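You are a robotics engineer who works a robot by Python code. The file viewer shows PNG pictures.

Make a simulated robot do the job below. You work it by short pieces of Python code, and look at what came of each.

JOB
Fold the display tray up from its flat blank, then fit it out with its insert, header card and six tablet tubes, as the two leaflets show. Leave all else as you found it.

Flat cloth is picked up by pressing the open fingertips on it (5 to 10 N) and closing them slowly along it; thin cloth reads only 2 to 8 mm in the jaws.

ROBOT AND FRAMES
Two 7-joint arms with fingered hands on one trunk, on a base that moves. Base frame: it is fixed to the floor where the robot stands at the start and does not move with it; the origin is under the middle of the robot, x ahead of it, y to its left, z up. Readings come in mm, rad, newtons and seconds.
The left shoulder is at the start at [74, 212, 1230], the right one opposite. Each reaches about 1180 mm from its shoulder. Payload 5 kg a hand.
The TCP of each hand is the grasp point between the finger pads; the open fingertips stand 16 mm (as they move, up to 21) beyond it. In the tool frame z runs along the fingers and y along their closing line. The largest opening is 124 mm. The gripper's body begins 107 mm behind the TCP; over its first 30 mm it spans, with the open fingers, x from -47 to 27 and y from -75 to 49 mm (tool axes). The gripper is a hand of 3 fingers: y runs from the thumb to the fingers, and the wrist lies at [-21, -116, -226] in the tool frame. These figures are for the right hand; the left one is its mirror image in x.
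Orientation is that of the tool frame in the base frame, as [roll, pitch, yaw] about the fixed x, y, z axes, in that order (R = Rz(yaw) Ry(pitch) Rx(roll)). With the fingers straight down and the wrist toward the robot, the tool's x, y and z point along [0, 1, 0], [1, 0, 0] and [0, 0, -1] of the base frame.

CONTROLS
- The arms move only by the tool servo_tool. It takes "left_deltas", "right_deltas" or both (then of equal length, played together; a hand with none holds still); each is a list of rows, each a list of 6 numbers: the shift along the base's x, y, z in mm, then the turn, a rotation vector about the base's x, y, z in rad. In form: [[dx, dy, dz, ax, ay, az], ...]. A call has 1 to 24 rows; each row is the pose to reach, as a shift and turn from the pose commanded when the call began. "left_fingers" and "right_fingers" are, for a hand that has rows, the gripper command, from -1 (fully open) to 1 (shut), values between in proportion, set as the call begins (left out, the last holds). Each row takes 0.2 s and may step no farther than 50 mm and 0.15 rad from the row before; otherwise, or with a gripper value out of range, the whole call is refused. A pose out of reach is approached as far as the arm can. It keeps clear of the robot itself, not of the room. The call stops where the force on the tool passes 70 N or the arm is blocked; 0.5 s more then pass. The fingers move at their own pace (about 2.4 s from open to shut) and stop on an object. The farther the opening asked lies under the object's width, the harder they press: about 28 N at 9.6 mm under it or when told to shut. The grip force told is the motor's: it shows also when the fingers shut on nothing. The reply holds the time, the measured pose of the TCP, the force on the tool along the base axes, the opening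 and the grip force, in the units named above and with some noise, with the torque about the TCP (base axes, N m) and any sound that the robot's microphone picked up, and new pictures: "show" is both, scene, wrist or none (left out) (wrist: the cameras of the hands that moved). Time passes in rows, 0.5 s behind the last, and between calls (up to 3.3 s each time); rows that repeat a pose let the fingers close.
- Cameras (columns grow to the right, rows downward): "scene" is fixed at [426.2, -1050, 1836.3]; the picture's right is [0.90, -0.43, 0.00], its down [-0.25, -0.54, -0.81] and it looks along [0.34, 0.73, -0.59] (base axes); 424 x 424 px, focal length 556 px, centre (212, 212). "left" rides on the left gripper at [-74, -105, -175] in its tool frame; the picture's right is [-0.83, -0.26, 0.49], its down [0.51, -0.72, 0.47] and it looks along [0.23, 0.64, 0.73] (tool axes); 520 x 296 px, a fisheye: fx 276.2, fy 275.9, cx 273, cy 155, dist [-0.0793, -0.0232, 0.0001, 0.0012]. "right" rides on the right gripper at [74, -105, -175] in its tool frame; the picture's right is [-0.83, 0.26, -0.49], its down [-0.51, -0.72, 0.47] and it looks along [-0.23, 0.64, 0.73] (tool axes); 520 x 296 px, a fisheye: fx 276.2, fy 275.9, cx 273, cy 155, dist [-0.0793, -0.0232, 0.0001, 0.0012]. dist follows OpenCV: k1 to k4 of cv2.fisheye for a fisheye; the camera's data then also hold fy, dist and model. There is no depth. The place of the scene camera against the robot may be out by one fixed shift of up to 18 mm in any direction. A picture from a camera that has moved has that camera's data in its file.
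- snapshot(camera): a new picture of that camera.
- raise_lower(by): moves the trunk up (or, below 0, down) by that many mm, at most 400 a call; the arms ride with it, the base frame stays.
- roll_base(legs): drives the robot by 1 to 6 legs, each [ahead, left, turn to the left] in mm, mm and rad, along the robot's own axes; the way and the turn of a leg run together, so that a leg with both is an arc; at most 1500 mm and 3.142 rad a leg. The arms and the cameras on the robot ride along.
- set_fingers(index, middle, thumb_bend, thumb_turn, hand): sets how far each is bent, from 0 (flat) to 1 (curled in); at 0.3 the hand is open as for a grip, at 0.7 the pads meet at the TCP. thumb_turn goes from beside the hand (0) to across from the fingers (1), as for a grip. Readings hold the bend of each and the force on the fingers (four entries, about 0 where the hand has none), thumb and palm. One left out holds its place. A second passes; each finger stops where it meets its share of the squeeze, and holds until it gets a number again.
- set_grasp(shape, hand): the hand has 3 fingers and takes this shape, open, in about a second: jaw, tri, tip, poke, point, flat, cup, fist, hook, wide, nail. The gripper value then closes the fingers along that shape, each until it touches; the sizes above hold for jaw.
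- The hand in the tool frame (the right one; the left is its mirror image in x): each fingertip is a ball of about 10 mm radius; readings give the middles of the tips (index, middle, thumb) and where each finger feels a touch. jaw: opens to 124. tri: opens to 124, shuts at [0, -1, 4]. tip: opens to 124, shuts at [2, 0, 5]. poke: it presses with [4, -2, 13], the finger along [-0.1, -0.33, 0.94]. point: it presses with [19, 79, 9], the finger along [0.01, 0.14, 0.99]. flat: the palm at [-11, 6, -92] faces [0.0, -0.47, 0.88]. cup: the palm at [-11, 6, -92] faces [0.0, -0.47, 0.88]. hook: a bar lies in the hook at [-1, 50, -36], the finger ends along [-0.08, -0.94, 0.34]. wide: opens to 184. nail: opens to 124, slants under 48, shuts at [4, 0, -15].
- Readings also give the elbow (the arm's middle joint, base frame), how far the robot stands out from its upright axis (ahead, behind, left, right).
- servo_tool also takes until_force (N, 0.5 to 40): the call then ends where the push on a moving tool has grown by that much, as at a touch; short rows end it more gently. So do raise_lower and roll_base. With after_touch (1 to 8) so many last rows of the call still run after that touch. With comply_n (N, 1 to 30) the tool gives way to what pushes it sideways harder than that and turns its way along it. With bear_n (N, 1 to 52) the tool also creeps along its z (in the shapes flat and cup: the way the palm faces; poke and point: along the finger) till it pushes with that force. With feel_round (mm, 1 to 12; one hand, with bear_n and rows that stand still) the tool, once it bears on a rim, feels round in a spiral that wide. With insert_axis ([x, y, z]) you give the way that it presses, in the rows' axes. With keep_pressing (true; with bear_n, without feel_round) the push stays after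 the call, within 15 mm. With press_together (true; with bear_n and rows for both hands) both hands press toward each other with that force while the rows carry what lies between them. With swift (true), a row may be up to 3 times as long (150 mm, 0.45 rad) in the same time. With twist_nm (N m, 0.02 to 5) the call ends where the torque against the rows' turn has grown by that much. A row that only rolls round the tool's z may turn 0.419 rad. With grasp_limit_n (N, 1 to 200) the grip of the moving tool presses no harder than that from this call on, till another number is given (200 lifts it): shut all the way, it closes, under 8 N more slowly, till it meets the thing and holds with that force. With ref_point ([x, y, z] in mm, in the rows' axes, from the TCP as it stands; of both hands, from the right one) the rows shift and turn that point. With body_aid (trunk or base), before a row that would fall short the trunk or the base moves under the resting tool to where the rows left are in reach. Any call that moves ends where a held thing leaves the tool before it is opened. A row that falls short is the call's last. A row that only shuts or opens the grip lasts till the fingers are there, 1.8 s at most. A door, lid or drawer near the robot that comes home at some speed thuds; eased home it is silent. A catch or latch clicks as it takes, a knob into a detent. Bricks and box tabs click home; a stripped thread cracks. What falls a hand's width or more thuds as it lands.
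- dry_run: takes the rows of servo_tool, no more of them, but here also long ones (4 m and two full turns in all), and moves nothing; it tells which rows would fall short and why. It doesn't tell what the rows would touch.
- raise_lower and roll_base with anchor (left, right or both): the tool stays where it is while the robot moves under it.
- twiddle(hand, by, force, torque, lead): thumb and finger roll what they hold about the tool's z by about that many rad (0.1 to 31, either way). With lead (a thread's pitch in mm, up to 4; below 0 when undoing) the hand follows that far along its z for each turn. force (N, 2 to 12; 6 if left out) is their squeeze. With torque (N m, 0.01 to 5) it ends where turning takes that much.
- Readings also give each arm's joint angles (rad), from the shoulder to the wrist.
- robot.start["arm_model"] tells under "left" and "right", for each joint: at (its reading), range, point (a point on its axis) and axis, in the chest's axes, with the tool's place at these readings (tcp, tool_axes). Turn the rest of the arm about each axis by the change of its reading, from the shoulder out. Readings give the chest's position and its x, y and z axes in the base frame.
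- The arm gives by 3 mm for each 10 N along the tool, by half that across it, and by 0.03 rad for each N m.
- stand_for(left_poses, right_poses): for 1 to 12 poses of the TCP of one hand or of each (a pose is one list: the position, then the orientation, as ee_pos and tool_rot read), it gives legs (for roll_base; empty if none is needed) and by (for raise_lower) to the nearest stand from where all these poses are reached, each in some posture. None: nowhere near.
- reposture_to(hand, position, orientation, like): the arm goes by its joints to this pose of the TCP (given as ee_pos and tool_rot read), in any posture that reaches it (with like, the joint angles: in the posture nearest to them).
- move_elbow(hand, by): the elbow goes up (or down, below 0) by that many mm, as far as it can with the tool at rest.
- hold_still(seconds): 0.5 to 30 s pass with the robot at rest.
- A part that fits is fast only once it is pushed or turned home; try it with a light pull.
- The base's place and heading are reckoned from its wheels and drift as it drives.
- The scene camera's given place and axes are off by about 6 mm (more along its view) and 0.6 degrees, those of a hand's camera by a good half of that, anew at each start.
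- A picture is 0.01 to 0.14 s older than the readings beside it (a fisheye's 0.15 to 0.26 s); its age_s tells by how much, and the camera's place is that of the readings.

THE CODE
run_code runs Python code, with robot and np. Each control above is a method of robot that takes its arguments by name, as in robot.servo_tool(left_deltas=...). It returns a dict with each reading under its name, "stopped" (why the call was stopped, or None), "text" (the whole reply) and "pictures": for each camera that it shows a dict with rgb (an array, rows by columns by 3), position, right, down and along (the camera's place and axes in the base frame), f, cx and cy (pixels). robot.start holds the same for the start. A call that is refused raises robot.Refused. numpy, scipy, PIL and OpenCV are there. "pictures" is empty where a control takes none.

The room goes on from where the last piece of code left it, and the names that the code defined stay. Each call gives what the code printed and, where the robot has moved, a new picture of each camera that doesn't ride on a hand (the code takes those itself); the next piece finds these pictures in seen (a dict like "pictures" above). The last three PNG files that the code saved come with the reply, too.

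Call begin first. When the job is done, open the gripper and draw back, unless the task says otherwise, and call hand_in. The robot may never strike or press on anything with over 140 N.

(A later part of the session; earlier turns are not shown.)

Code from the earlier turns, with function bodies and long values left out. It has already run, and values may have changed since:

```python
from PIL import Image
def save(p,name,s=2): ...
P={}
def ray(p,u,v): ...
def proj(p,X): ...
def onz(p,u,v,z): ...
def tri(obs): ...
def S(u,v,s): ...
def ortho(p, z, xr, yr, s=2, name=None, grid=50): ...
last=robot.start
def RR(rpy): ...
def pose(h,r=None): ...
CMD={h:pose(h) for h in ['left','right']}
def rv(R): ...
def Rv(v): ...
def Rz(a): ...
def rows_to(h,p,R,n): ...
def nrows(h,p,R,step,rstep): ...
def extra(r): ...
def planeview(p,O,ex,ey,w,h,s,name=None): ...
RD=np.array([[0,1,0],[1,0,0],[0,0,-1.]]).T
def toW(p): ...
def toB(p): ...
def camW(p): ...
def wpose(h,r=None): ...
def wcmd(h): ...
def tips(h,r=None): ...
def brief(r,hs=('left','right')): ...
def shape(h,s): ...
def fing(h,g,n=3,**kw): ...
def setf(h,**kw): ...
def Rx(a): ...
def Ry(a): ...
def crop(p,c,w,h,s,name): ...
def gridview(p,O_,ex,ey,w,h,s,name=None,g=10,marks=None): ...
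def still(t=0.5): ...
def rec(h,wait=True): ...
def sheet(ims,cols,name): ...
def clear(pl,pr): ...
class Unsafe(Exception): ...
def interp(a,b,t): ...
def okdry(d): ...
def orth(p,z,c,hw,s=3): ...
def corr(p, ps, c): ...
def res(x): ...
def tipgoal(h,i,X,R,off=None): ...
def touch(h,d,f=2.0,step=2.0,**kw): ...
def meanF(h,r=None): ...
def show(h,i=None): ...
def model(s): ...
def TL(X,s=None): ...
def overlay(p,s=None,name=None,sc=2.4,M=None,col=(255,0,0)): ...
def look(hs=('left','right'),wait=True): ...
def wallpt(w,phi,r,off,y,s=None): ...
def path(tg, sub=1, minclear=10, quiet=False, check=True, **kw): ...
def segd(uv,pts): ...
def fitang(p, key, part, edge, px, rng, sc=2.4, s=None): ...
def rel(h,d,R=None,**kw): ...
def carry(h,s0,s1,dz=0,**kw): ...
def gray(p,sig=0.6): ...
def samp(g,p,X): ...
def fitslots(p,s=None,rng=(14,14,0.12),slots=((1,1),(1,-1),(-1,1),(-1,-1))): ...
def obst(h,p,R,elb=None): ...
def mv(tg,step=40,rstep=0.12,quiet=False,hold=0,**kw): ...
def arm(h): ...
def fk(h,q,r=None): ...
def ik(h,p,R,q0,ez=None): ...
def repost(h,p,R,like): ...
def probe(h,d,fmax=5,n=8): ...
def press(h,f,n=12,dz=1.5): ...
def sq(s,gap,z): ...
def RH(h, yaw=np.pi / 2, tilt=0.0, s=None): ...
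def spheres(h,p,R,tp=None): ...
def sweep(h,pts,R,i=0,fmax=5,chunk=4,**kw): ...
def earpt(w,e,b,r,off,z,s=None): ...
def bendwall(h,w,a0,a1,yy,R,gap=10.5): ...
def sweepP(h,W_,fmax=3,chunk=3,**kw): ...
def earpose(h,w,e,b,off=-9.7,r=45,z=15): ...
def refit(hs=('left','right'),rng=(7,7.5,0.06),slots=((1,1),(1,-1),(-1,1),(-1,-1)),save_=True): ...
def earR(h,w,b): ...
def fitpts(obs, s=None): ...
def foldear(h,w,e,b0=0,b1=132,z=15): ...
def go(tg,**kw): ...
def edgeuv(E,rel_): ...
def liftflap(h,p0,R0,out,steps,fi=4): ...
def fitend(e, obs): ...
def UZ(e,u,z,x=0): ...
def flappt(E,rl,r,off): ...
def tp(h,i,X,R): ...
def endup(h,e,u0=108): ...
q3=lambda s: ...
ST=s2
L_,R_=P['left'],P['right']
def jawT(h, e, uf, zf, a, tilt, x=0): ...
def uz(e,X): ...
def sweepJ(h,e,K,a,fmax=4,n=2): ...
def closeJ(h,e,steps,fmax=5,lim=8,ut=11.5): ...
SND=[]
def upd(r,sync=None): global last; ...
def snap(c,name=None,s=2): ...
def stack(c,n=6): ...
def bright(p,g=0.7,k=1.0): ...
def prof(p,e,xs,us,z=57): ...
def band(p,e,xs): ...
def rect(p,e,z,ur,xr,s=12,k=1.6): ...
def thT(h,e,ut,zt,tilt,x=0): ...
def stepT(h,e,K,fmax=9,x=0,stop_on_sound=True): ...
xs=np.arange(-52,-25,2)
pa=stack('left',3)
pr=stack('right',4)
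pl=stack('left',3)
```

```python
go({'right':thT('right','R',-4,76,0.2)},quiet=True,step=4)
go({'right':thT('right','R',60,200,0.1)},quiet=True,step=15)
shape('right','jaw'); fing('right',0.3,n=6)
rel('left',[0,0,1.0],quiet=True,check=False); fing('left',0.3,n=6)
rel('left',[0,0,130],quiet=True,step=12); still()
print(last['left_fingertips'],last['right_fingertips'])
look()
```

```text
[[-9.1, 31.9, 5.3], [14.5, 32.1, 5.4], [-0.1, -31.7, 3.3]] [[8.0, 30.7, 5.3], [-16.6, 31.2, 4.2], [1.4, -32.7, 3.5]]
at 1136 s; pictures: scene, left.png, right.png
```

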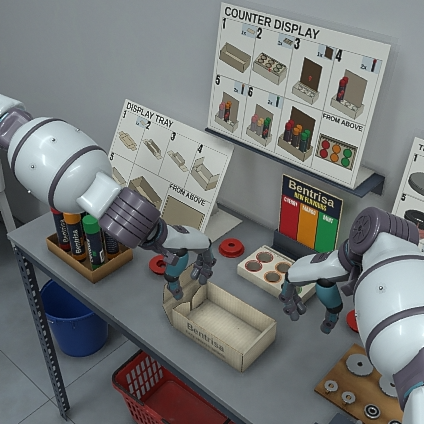

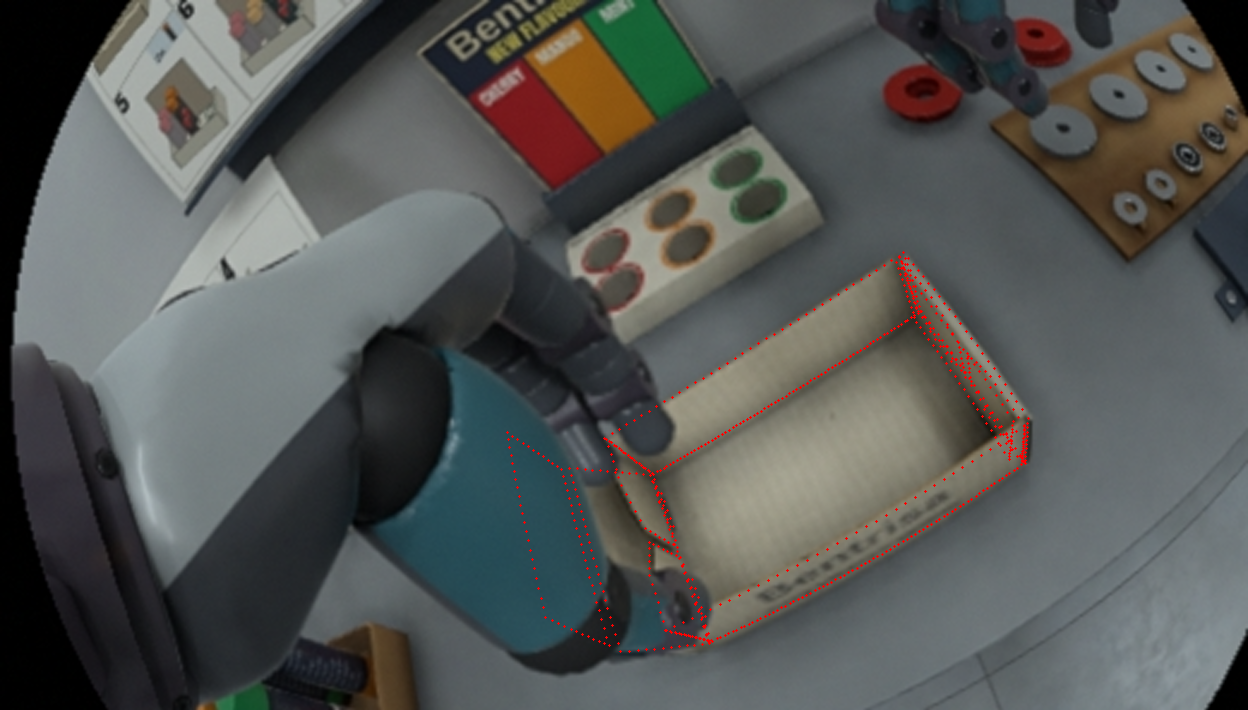

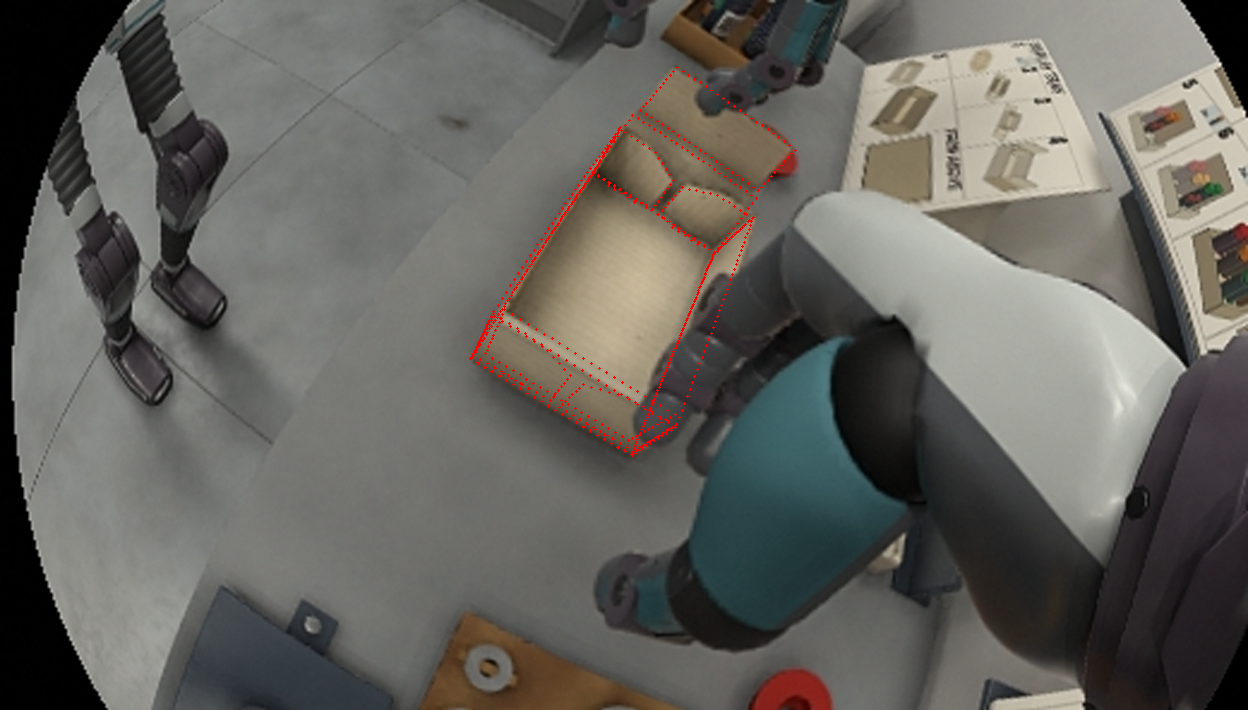

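```python
for k in [(56,190,-0.1),(56,104,-0.3),(38,103,-0.3),(-18,100,-.3),(-46,66,-.28),(-48,48,-.2),(-14,19,0)]:
    T=jawT('left','L',k[0],k[1],31,k[2]); print(k,obst('left',*T))
r=go({'left':jawT('left','L',56,190,31,-0.1)},step=15,rstep=0.12,quiet=True); arm('left')
Rr=Rz(ST['yaw'])@RD
print(clear(wcmd('left'),(TL([-59,-40,150]),Rr)))
r=go({'right':(TL([-59.5,-42,150]),Rr)},step=15,rstep=0.12,quiet=True); arm('right')
look()
```

```text
(56, 190, -0.1) (123.45510553170303, 'tip2', 'tubes')
(56, 104, -0.3) (49.80575449862134, 'w2', 'tubes')
(38, 103, -0.3) (56.46145120910303, 'cam', 'tubes')
(-18, 100, -0.3) (74.73853645458385, 'wrist', 'tubes')
(-46, 66, -0.28) (69.50175818482344, 'wrist', 'tubes')
(-48, 48, -0.2) (80.99815013885083, 'wrist', 'tubes')
(-14, 19, 0) (91.0208617883828, 'wrist', 'tubes')
left [2.204, 0.977, -1.747, 1.714, 2.271, -1.049, -1.007] [-374.  600. 1285.] (123.45510553170308, 'tip2', 'tubes')
(np.float64(138.47768150912918), 'mid0', 'mcp1')
right [2.173, 0.723, -1.731, 2.199, 0.953, -1.4, 1.538] [-289. -491. 1285.] (247.3713163057398, 'fore190', 'jig')
at 1143 s; pictures: scene, left.png, right.png
```

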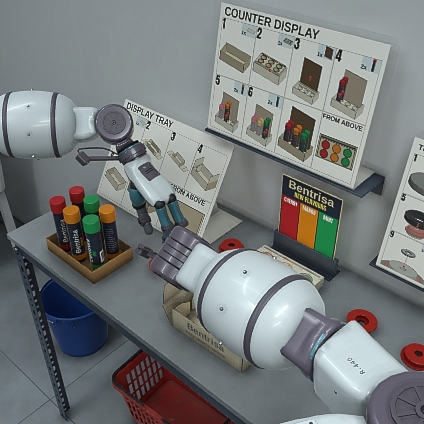

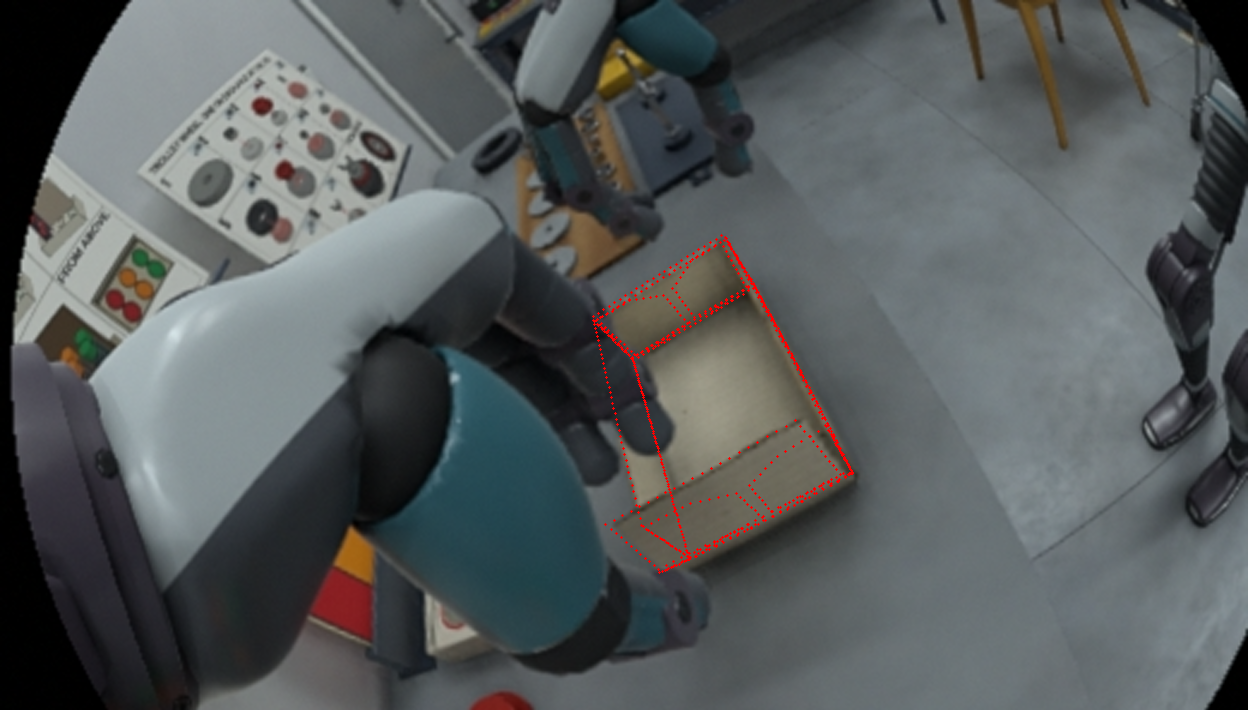

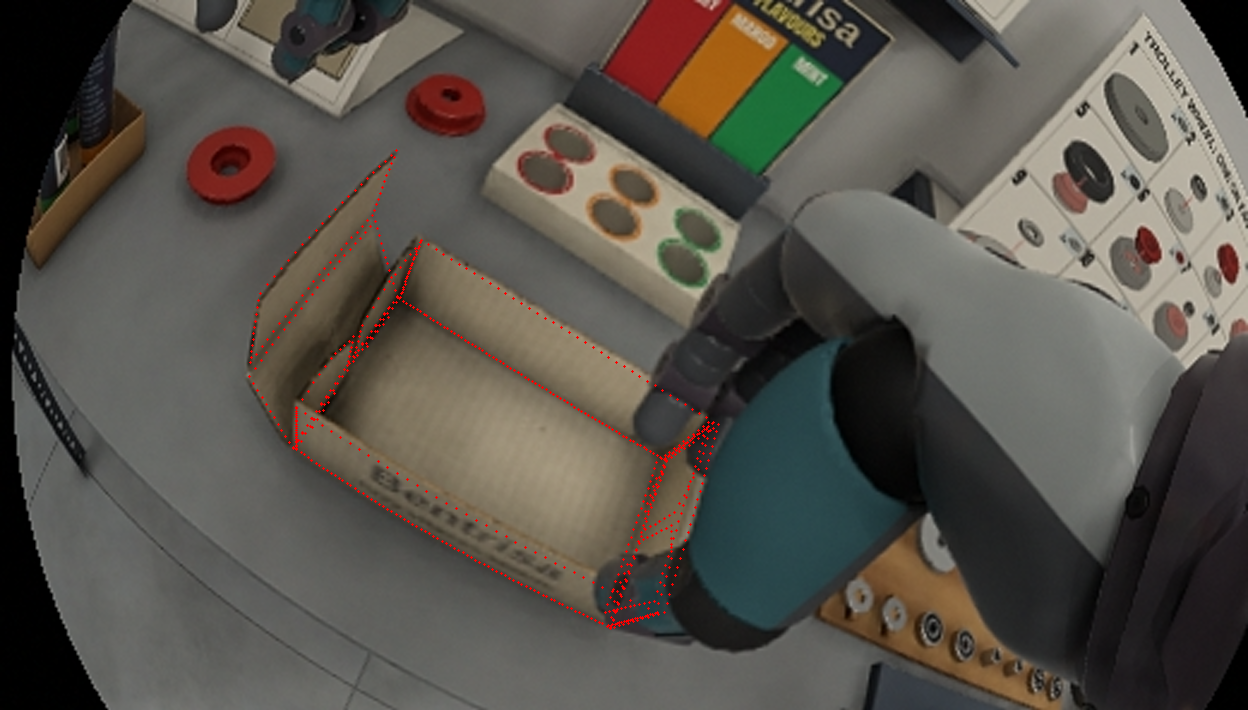

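```python
r=go({'right':(TL([-59,-42,85]),Rr)},step=15,quiet=True)
r=go({'right':(TL([-59,-42,36]),Rr)},step=5,quiet=True,until_force=3); brief(r,['right'])
if not r['stopped']:
    fing('right',0.75,n=3,grasp_limit_n=18); fing('right',1.0,n=6); still(); print(meanF('right'),last['right_finger forces'],last.get('right_touch'))
    for k in range(4):
        if meanF('right')[2]>2.5: break
        rel('right',[0,0,-1.0],quiet=True,check=False,hold=1); still(); print(wpose('right')[0].round(1),meanF('right').round(1))
look(); R0_=stack('right',4)
```

```text
t=1146.4 stop=None
 r p=[-90.9, -33.0, 896.6] F=[-0.2, -0.5, 0.2] T=[-0.04, 0.02, 0.02] w=43.8 g=0.0 ff=[0.0, 0.0, 0.0, 0.1, 0.0, 0.0] tips=[[-60.4, -24.2, 891.4], [-59.3, -48.8, 892.6], [-123.6, -32.4, 892.9]]
[-0.15131738  0.21237479 -0.05      ] [9.7, 5.9, 0.0, 0.0, 15.6, 0.0] [[7.7, 1.1, 3.6], [-16.2, -0.5, 3.9], [0.4, -1.2, 2.9]]
[-91.4 -33.9 895.7] [-0.4 -0.1  0.5]
[-91.4 -33.9 895.6] [ 0.3 -0.4  2.2]
[-91.5 -33.8 895.5] [0.1 0.  4.5]
at 1155 s; pictures: scene, left.png, right.png
```

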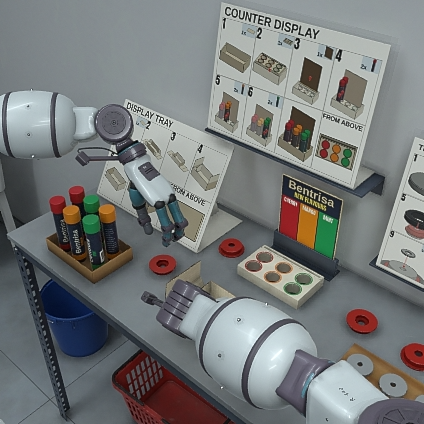

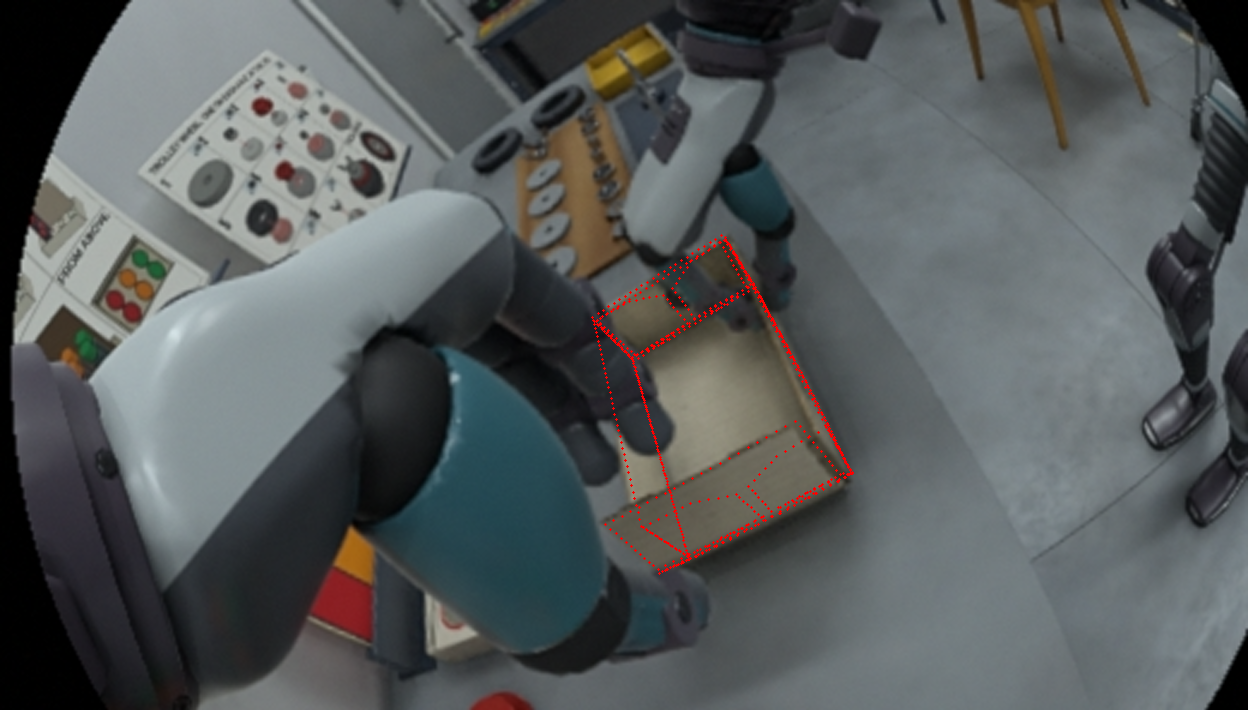

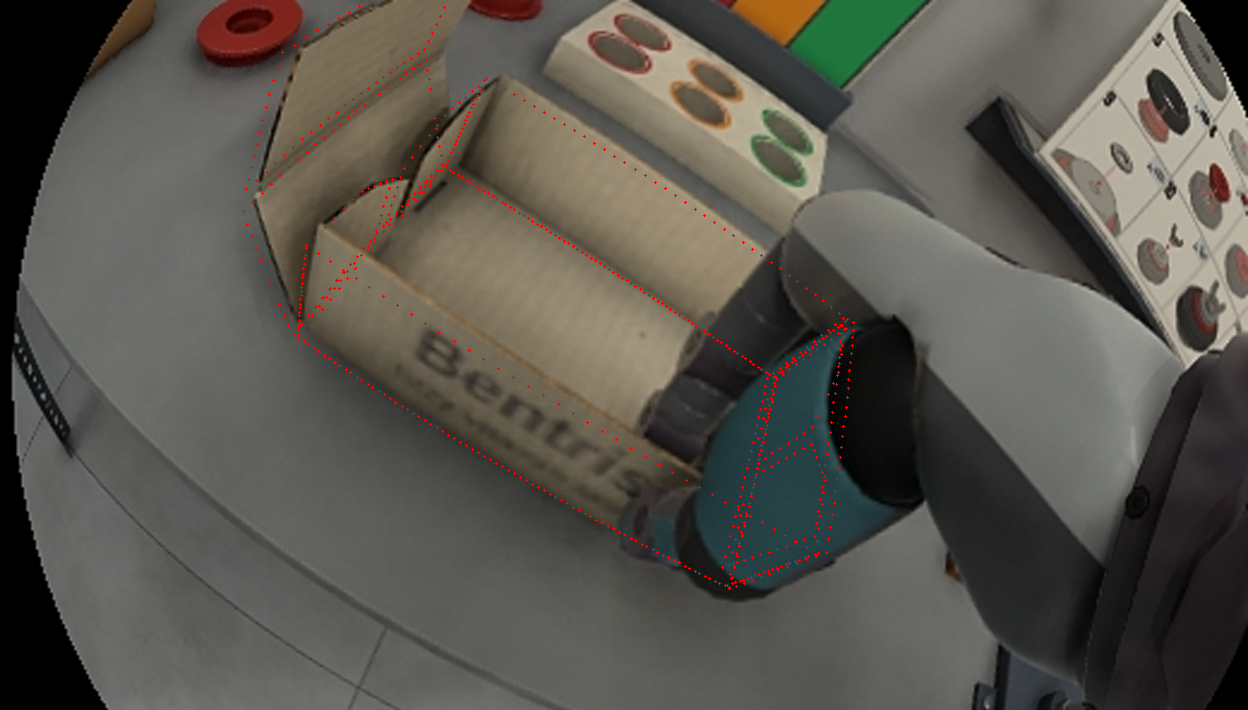

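```python
L_,R_=P['left'],P['right']
q=fitpts([(R_,(323,223),(-59,97,55)),(R_,(303,320),(-59,97,0)),(R_,(500,77),(59,97,55)),(R_,(256,197),(-59.5,127.5,49)),(L_,(724,238),(-59,-99,56)),(L_,(848,484),(-59.5,127.5,49))])
ST.update(x=q[0],y=q[1],yaw=q[2],N=90,F=90)
r=go({'left':jawT('left','L',60,140,31,-0.3)},step=12,rstep=0.08,quiet=True); arm('left')
r=go({'left':jawT('left','L',60,104,31,-0.3)},step=8,quiet=True,until_force=2); brief(r,['left'])
ok=sweepJ('left','L',[(60,104,-.3),(48,103,-.3),(38,103,-.3),(24,104,-.3),(10,104,-.3),(-4,103,-.3),(-18,100,-.3),(-30,94,-.3)],31)
ST.update(L=90,L1=29,L2=29)
look()
```

```text
fit [-29.394   8.899  -0.021] [-2.   1.6  0.6  0.7 -1.2  0.1 -0.7 -0.8 -0.4 -0.4 -5.3 -0.3]
left [2.042, 0.995, -1.695, 1.625, 2.466, -1.011, -1.29] [-374.  607. 1233.] (75.41367572418143, 'th', 'tubes')
t=1157.8 stop=None
 l p=[-30.7, 198.7, 962.1] F=[-1.2, 0.6, -0.2] T=[0.02, -0.01, -0.01] w=41.9 g=0.0 ff=[0.0, 0.1, 0.0, 0.0, 0.0, 0.0] tips=[[-40.5, 166.8, 966.4], [-16.9, 166.1, 966.3], [-30.3, 228.0, 949.7]]
[48.0, 103.0, -0.3] [[48.0, 104.0], [48.0, 104.0], [109.0, 87.0]] [-0.5  0.6  0.3] [0.1, 0.0, 0.1, 0.0, 0.0, 0.0] None other [ 0.5 -0.2  5.2]
[38.0, 103.0, -0.3] [[37.0, 104.0], [37.0, 104.0], [98.0, 87.0]] [-0.1  0.7  0.2] [0.0, 0.4, 0.0, 0.0, 0.0, 0.0] [None, [14.8, 50.9, 1.9], None] other [0.6 0.7 5.6]
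[24.0, 104.0, -0.3] [[25.0, 103.0], [24.0, 103.0], [86.0, 86.0]] [ 0.4 -0.6 -0.1] [0.1, 0.1, 0.1, 0.1, 0.1, 0.0] None other [ 0.5 -1.5  4.9]
[10.0, 104.0, -0.3] [[10.0, 105.0], [9.0, 105.0], [71.0, 88.0]] [ 0.2 -0.5  0.7] [0.0, 0.1, 0.0, 0.1, 0.0, 0.0] None other [ 1.  -0.6  5.3]
[-4.0, 103.0, -0.3] [[-7.0, 104.0], [-7.0, 104.0], [55.0, 87.0]] [ 0.1 -0.1 -0.4] [0.0, 0.2, 0.1, 0.1, 0.0, 0.0] None other [ 1.6 -0.6  5.6]
[-18.0, 100.0, -0.3] [[-18.0, 99.0], [-19.0, 100.0], [43.0, 83.0]] [-0.8  0.2 -0.5] [0.3, 0.1, 0.1, 0.1, 0.0, 0.1] None other [-0.1  0.3  5.4]
[-30.0, 94.0, -0.3] [[-27.0, 94.0], [-30.0, 94.0], [32.0, 77.0]] [-0.1  0.8  1.2] [0.7, 0.0, 0.0, 0.0, 0.0, 0.1] [[-12.9, 31.6, 15.9], None, None] other [ 0.1 -1.   5.5]
at 1165 s; pictures: scene, left.png, right.png
```

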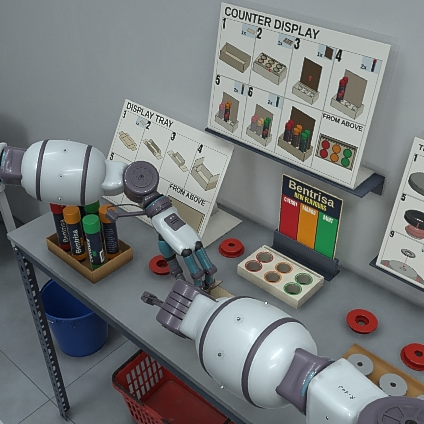

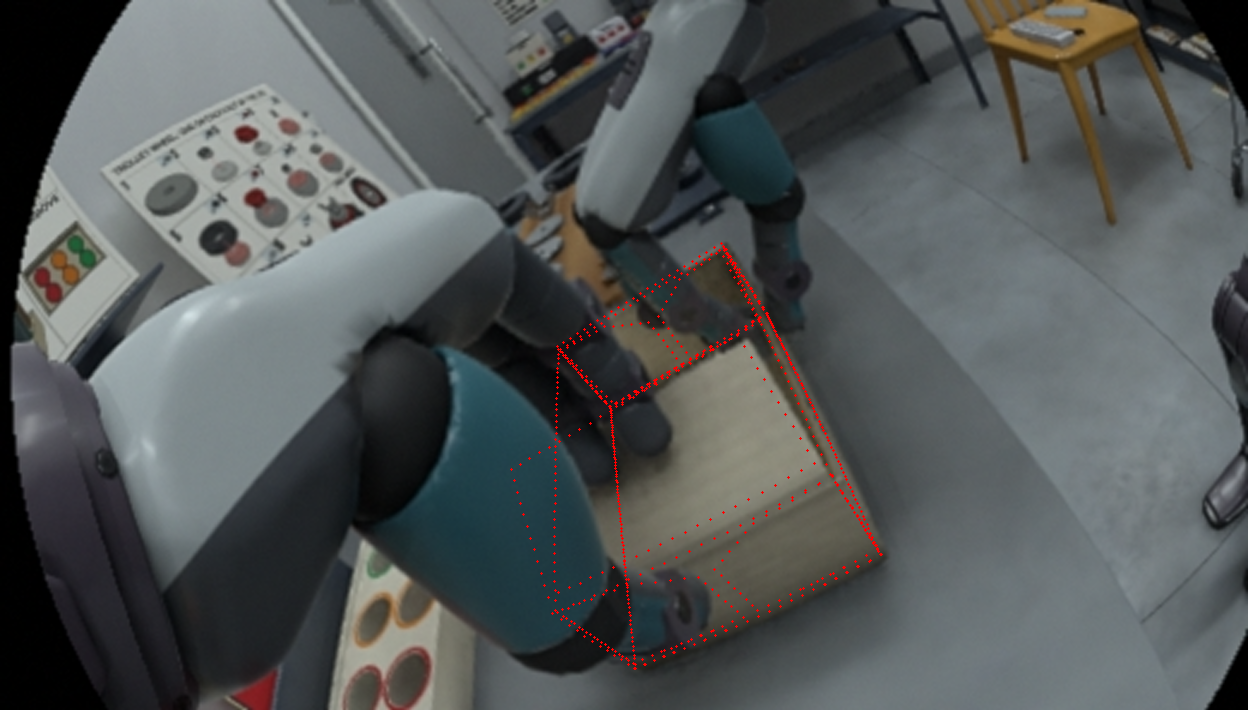

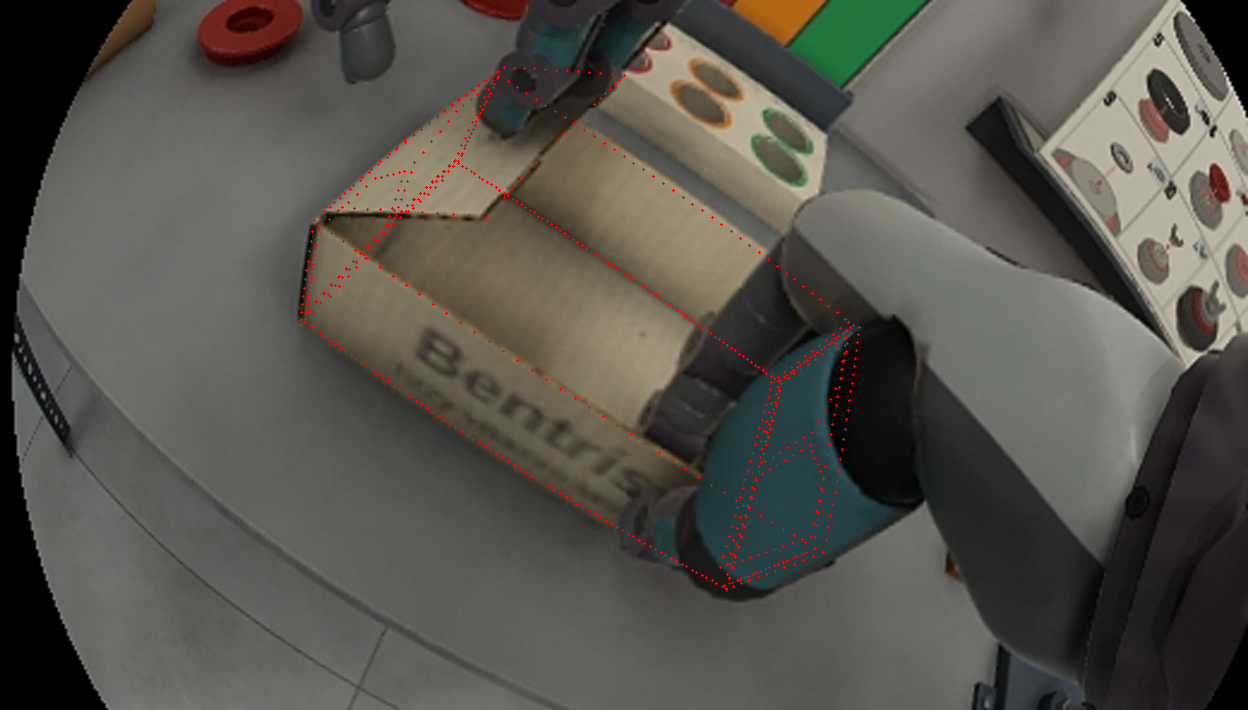

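```python
for k in [(-46,66,-.28),(-48,48,-.2),(-42,34,-.14),(-14,19,0)]: print(obst('left',*jawT('left','L',k[0],k[1],31,k[2])))
ok=sweepJ('left','L',[(-30,94,-.3),(-38,85,-.3),(-43,75,-.3),(-45,66,-.28),(-46,57,-.25),(-47,48,-.2),(-46,42,-.17)],31,fmax=3); arm('left')
if ok: ok=closeJ('left','L',[(0.42,34,-.14),(0.54,27,-.1),(0.64,23,-.06),(0.72,20,-.03),(0.79,19,0)],ut=13.5); arm('left')
ST.update(L1=88,L2=88)
look()
```

```text
(48.89592794553255, 'fore130', 'tubes')
(48.424580390613116, 'fore130', 'tubes')
(47.164744456901275, 'fore130', 'tubes')
(53.124356905022964, 'fore130', 'tubes')
[-38.0, 85.0, -0.3] [[-39.0, 83.0], [-38.0, 85.0], [22.0, 68.0]] [0.2 0.9 1.1] [1.0, 0.1, 0.1, 0.0, 0.0, 0.0] [[-14.1, 32.5, 17.3], None, None] other [1.2 0.1 4.8]
[-43.0, 75.0, -0.3] [[-41.0, 77.0], [-41.0, 76.0], [19.0, 59.0]] [-0.5  1.6  0.7] [0.0, 0.9, 0.0, 0.0, 0.0, 0.0] [None, [15.4, 28.0, 16.4], None] other [ 0.8 -0.3  5.8]
[-45.0, 66.0, -0.28] [[-45.0, 68.0], [-47.0, 67.0], [15.0, 51.0]] [-0.4  0.1  1.1] [0.1, 1.0, 0.0, 0.0, 0.0, 0.0] [None, [17.2, 29.0, 15.5], None] other [0.8 0.  5.3]
[-46.0, 57.0, -0.25] [[-46.0, 58.0], [-48.0, 57.0], [14.0, 43.0]] [ 0.5 -0.3  1.5] [0.0, 0.9, 0.0, 0.0, 0.0, 0.0] [None, [19.4, 29.1, 16.1], None] other [ 0.6 -1.1  6.2]
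[-47.0, 48.0, -0.2] [[-46.0, 50.0], [-47.0, 49.0], [15.0, 38.0]] [-0.8  0.9  1.3] [0.0, 0.7, 0.0, 0.0, 0.1, 0.0] [None, [23.1, 27.7, 16.3], None] other [0.6 0.5 5.3]
[-46.0, 42.0, -0.17] [[-46.0, 43.0], [-47.0, 42.0], [16.0, 33.0]] [-0.5 -0.5  1.1] [0.0, 0.9, 0.1, 0.1, 0.1, 0.0] [None, [22.5, 28.0, 16.7], None] other [ 1.  -0.4  5.6]
left [2.016, 0.803, -1.824, 1.653, 2.285, -0.792, -1.136] [-312.  543. 1226.] (54.039039224113196, 'fore130', 'tubes')
0.42 [[-40.4, 34.9], [-40.4, 34.7], [13.0, 27.8]] [-0.5 -1.1  0.1] [0.5, 0.4, 0.1, 0.0, 0.0, 0.0] w 38.8 other [0.4 0.6 4.4] 17.8
  [msg] 1172.8 stopped in row 3 (left hand): the held thing left the tool; the commanded pose is now the measured one
  >> stopped in row 3 (left hand): the held thing left the tool; the commanded pose is now the measured one
0.54 [[-31.6, 28.1], [-31.7, 28.2], [11.5, 24.8]] [ 0.1 -0.4  0.2] [0.9, 0.4, 0.0, 0.0, 0.8, 0.0] w 28.6 other [-0.3  0.6  1.6] 17.3
HALT
left [2.033, 0.789, -1.857, 1.649, 2.232, -0.803, -1.089] [-305.  539. 1230.] (54.47255682305709, 'fore130', 'tubes')
at 1174 s; pictures: scene, left.png, right.png
```

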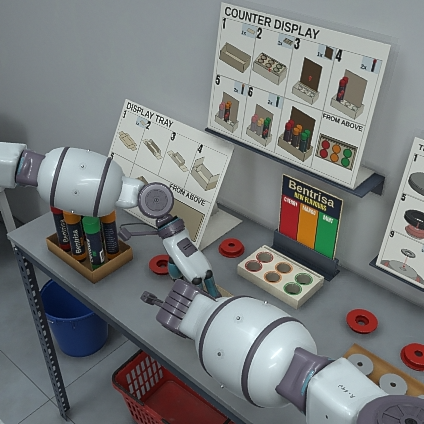

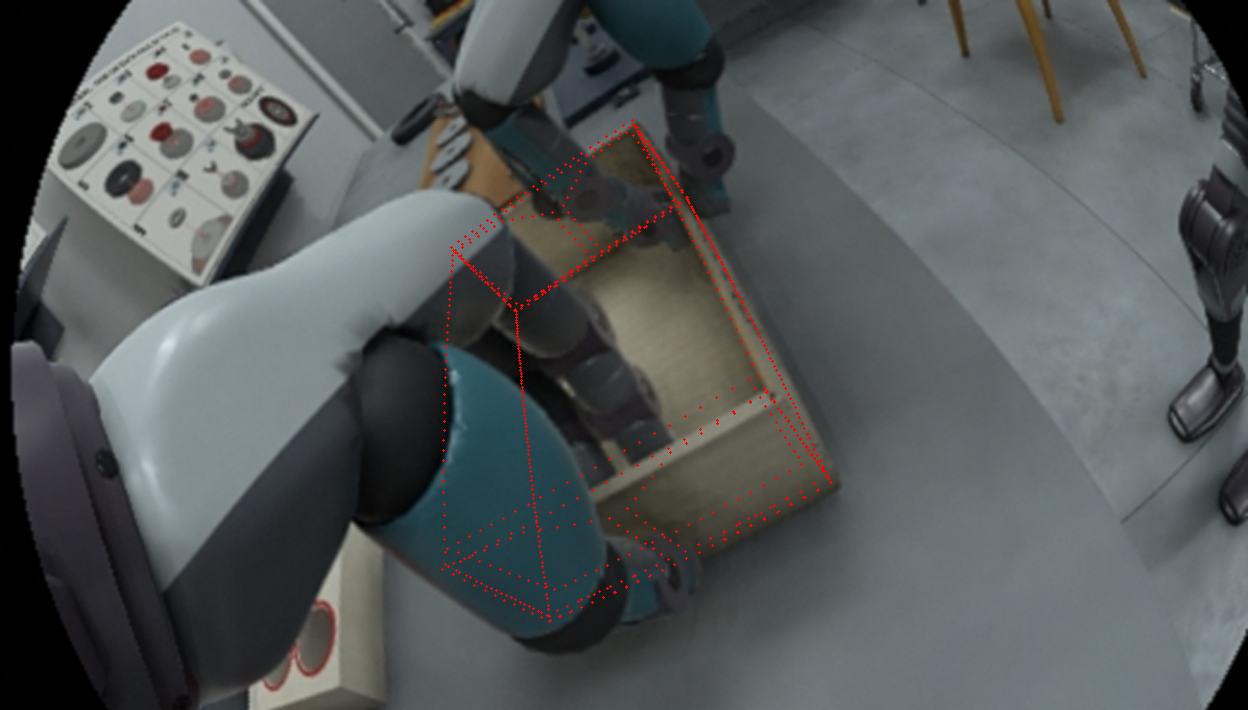

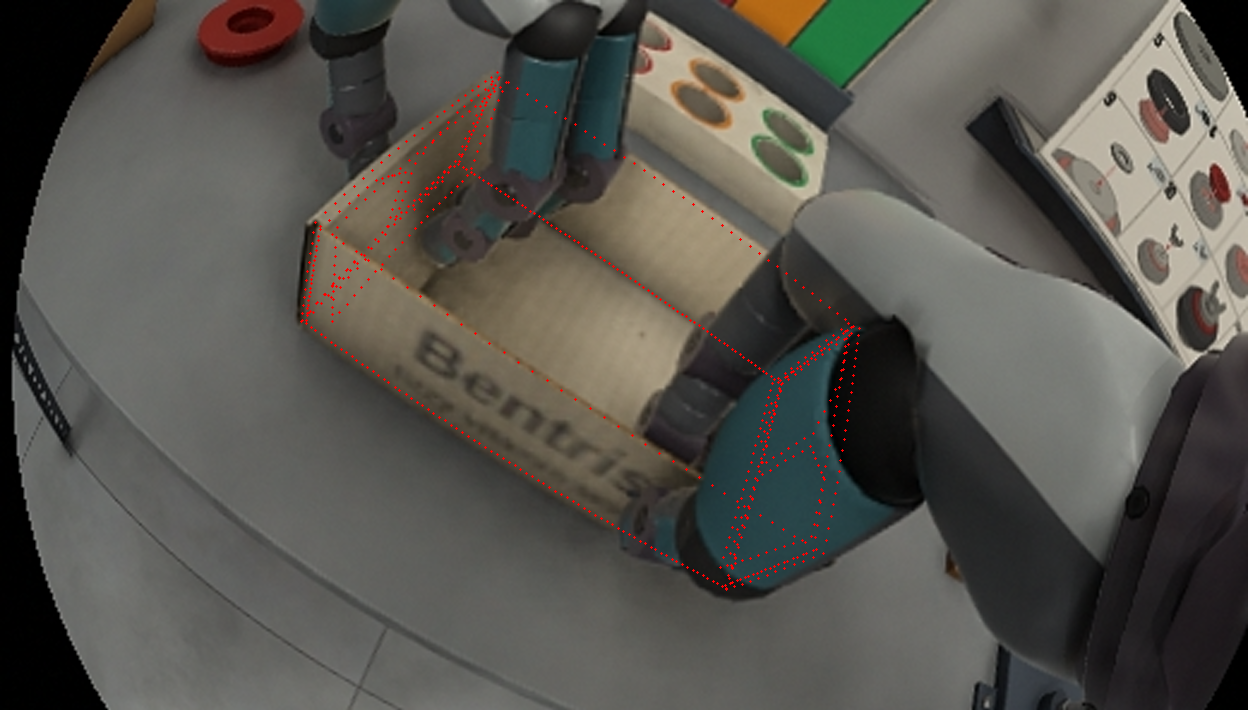

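```python
still(); CMD['right']=pose('right'); CMD['left']=pose('left'); print(meanF('right').round(1))
rel('right',[0,0,-1.0],quiet=True,check=False,hold=1); still(); print(meanF('right').round(1))
for s_ in [(0.64,23,-.06),(0.72,20,-.03),(0.79,19,0)]:
    ok=closeJ('left','L',[s_],ut=13.5)
    if not ok and not last['stopped']: break
    if last['stopped']: still(); CMD['right']=pose('right'); CMD['left']=pose('left')
else:
    r=fing('left',1.0,n=6,grasp_limit_n=6); still(); print(last['left_finger forces'],last['left_gripper_width'],[uz('L',t)[:2].round(1).tolist() for t in tips('left')],meanF('left').round(1))
arm('left'); look()
```

```text
[0.2 0.1 0.7]
[0.5 0.3 2.1]
0.64 [[-23.5, 24.3], [-23.8, 24.9], [12.0, 24.2]] [-1.7 -0.9  0.3] [1.9, 0.5, 0.0, 0.1, 1.2, 0.0] w 21.6 other [0.9 1.1 2.7] 18.2
0.72 [[-21.8, 21.3], [-22.7, 21.0], [13.0, 21.4]] [-1.6 -4.3  4.3] [4.1, 2.1, 0.0, 0.0, 0.4, 0.0] w 18.3 other [0.1 2.7 2.4] 17.8
0.79 [[-21.0, 23.8], [-21.3, 22.9], [13.8, 25.1]] [-2.4 -8.4  4.5] [7.9, 4.5, 0.1, 0.0, 3.2, 0.1] w 16.7 other [1.5 5.4 1.7] 18.0
HALT
left [2.086, 0.759, -1.913, 1.66, 2.138, -0.817, -0.993] [-297.  528. 1248.] (69.11866164399805, 'fore130', 'tubes')
at 1179 s; pictures: scene, left.png, right.png
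```

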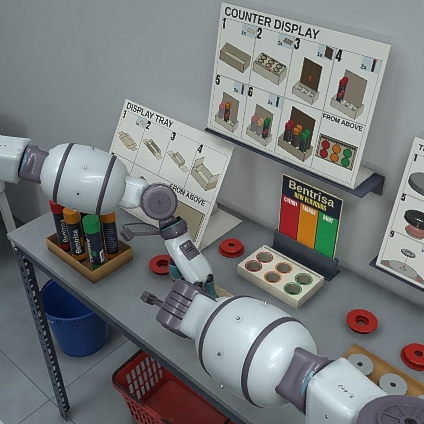

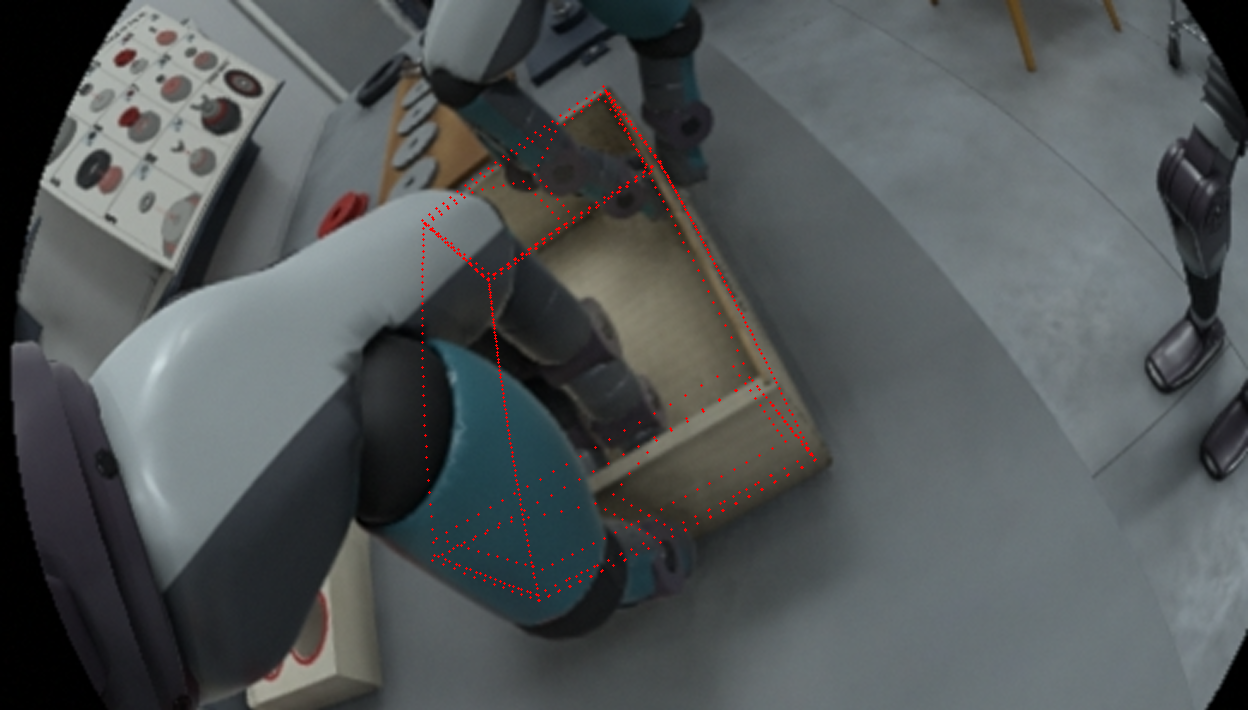

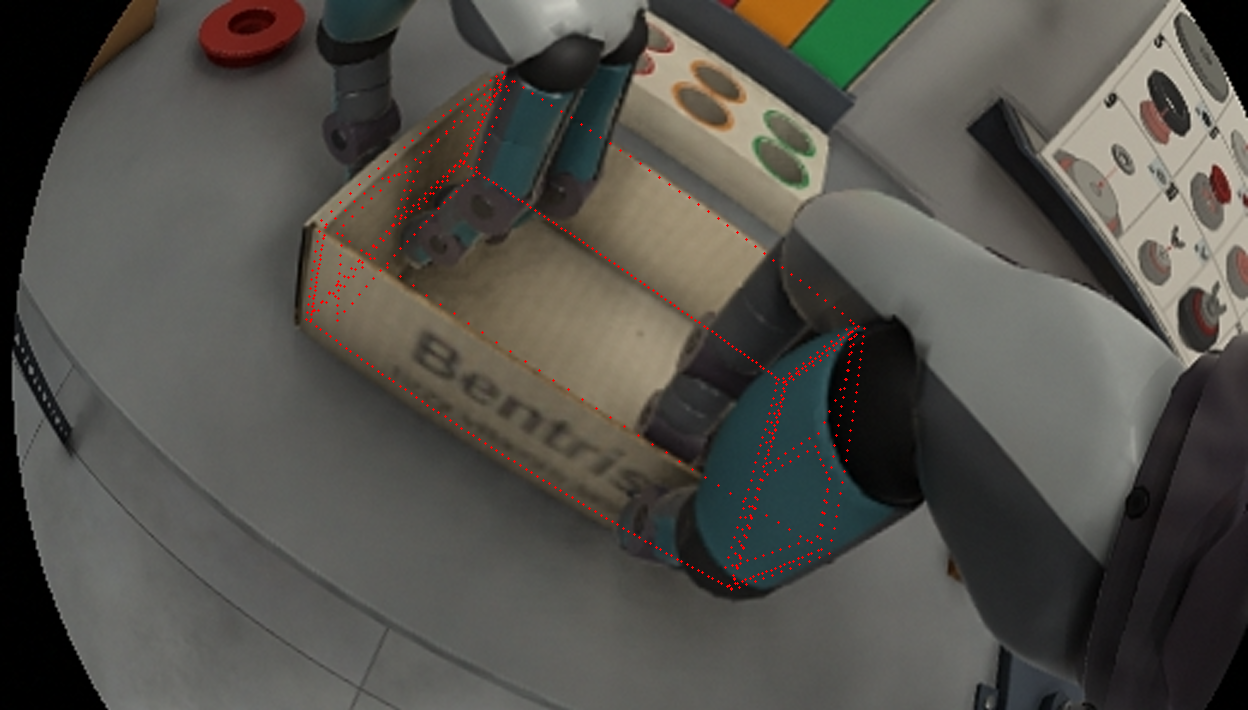

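```python
ay=Rz(ST['yaw'])@np.array([0,1.,0])
for d in ([0,0,2.0],-ay*2+[0,0,1.0],-ay*1.5):
    rel('left',d,quiet=True,check=False); still(); print(meanF('left').round(1),last['left_finger forces'],last['left_gripper_width'],[uz('L',t)[:2].round(1).tolist() for t in tips('left')],meanF('right').round(1))
pr=stack('right',5)
Image.fromarray(np.hstack([rect(R0_,'L',1,(-25,15),(-30,65)),rect(pr,'L',1,(-25,15),(-30,65))])).save('d.png')
crop(bright(pr,0.8,1.2),(175,80),120,120,9,'c.png'); print(band(pr,'L',xs))
```

```text
[-2.1 -6.4  1.6] [6.4, 3.7, 0.0, 0.0, 3.2, 0.0] 16.0 [[-19.4, 22.7], [-19.7, 21.8], [14.0, 23.1]] [1.6 5.7 1.9]
[-1.9 -4.5  0.7] [5.1, 2.9, 0.0, 0.0, 3.5, 0.0] 16.1 [[-19.5, 22.0], [-21.1, 22.3], [12.6, 23.6]] [1.6 4.6 2.5]
[-0.4 -1.6  1.7] [4.5, 1.8, 0.0, 0.0, 4.9, 0.1] 16.1 [[-20.6, 21.1], [-20.6, 21.2], [13.3, 23.4]] [1.  3.3 2.7]
(np.float64(-2.6), np.float64(3.6))
at 1182 s; pictures: scene, d.png, c.png
```

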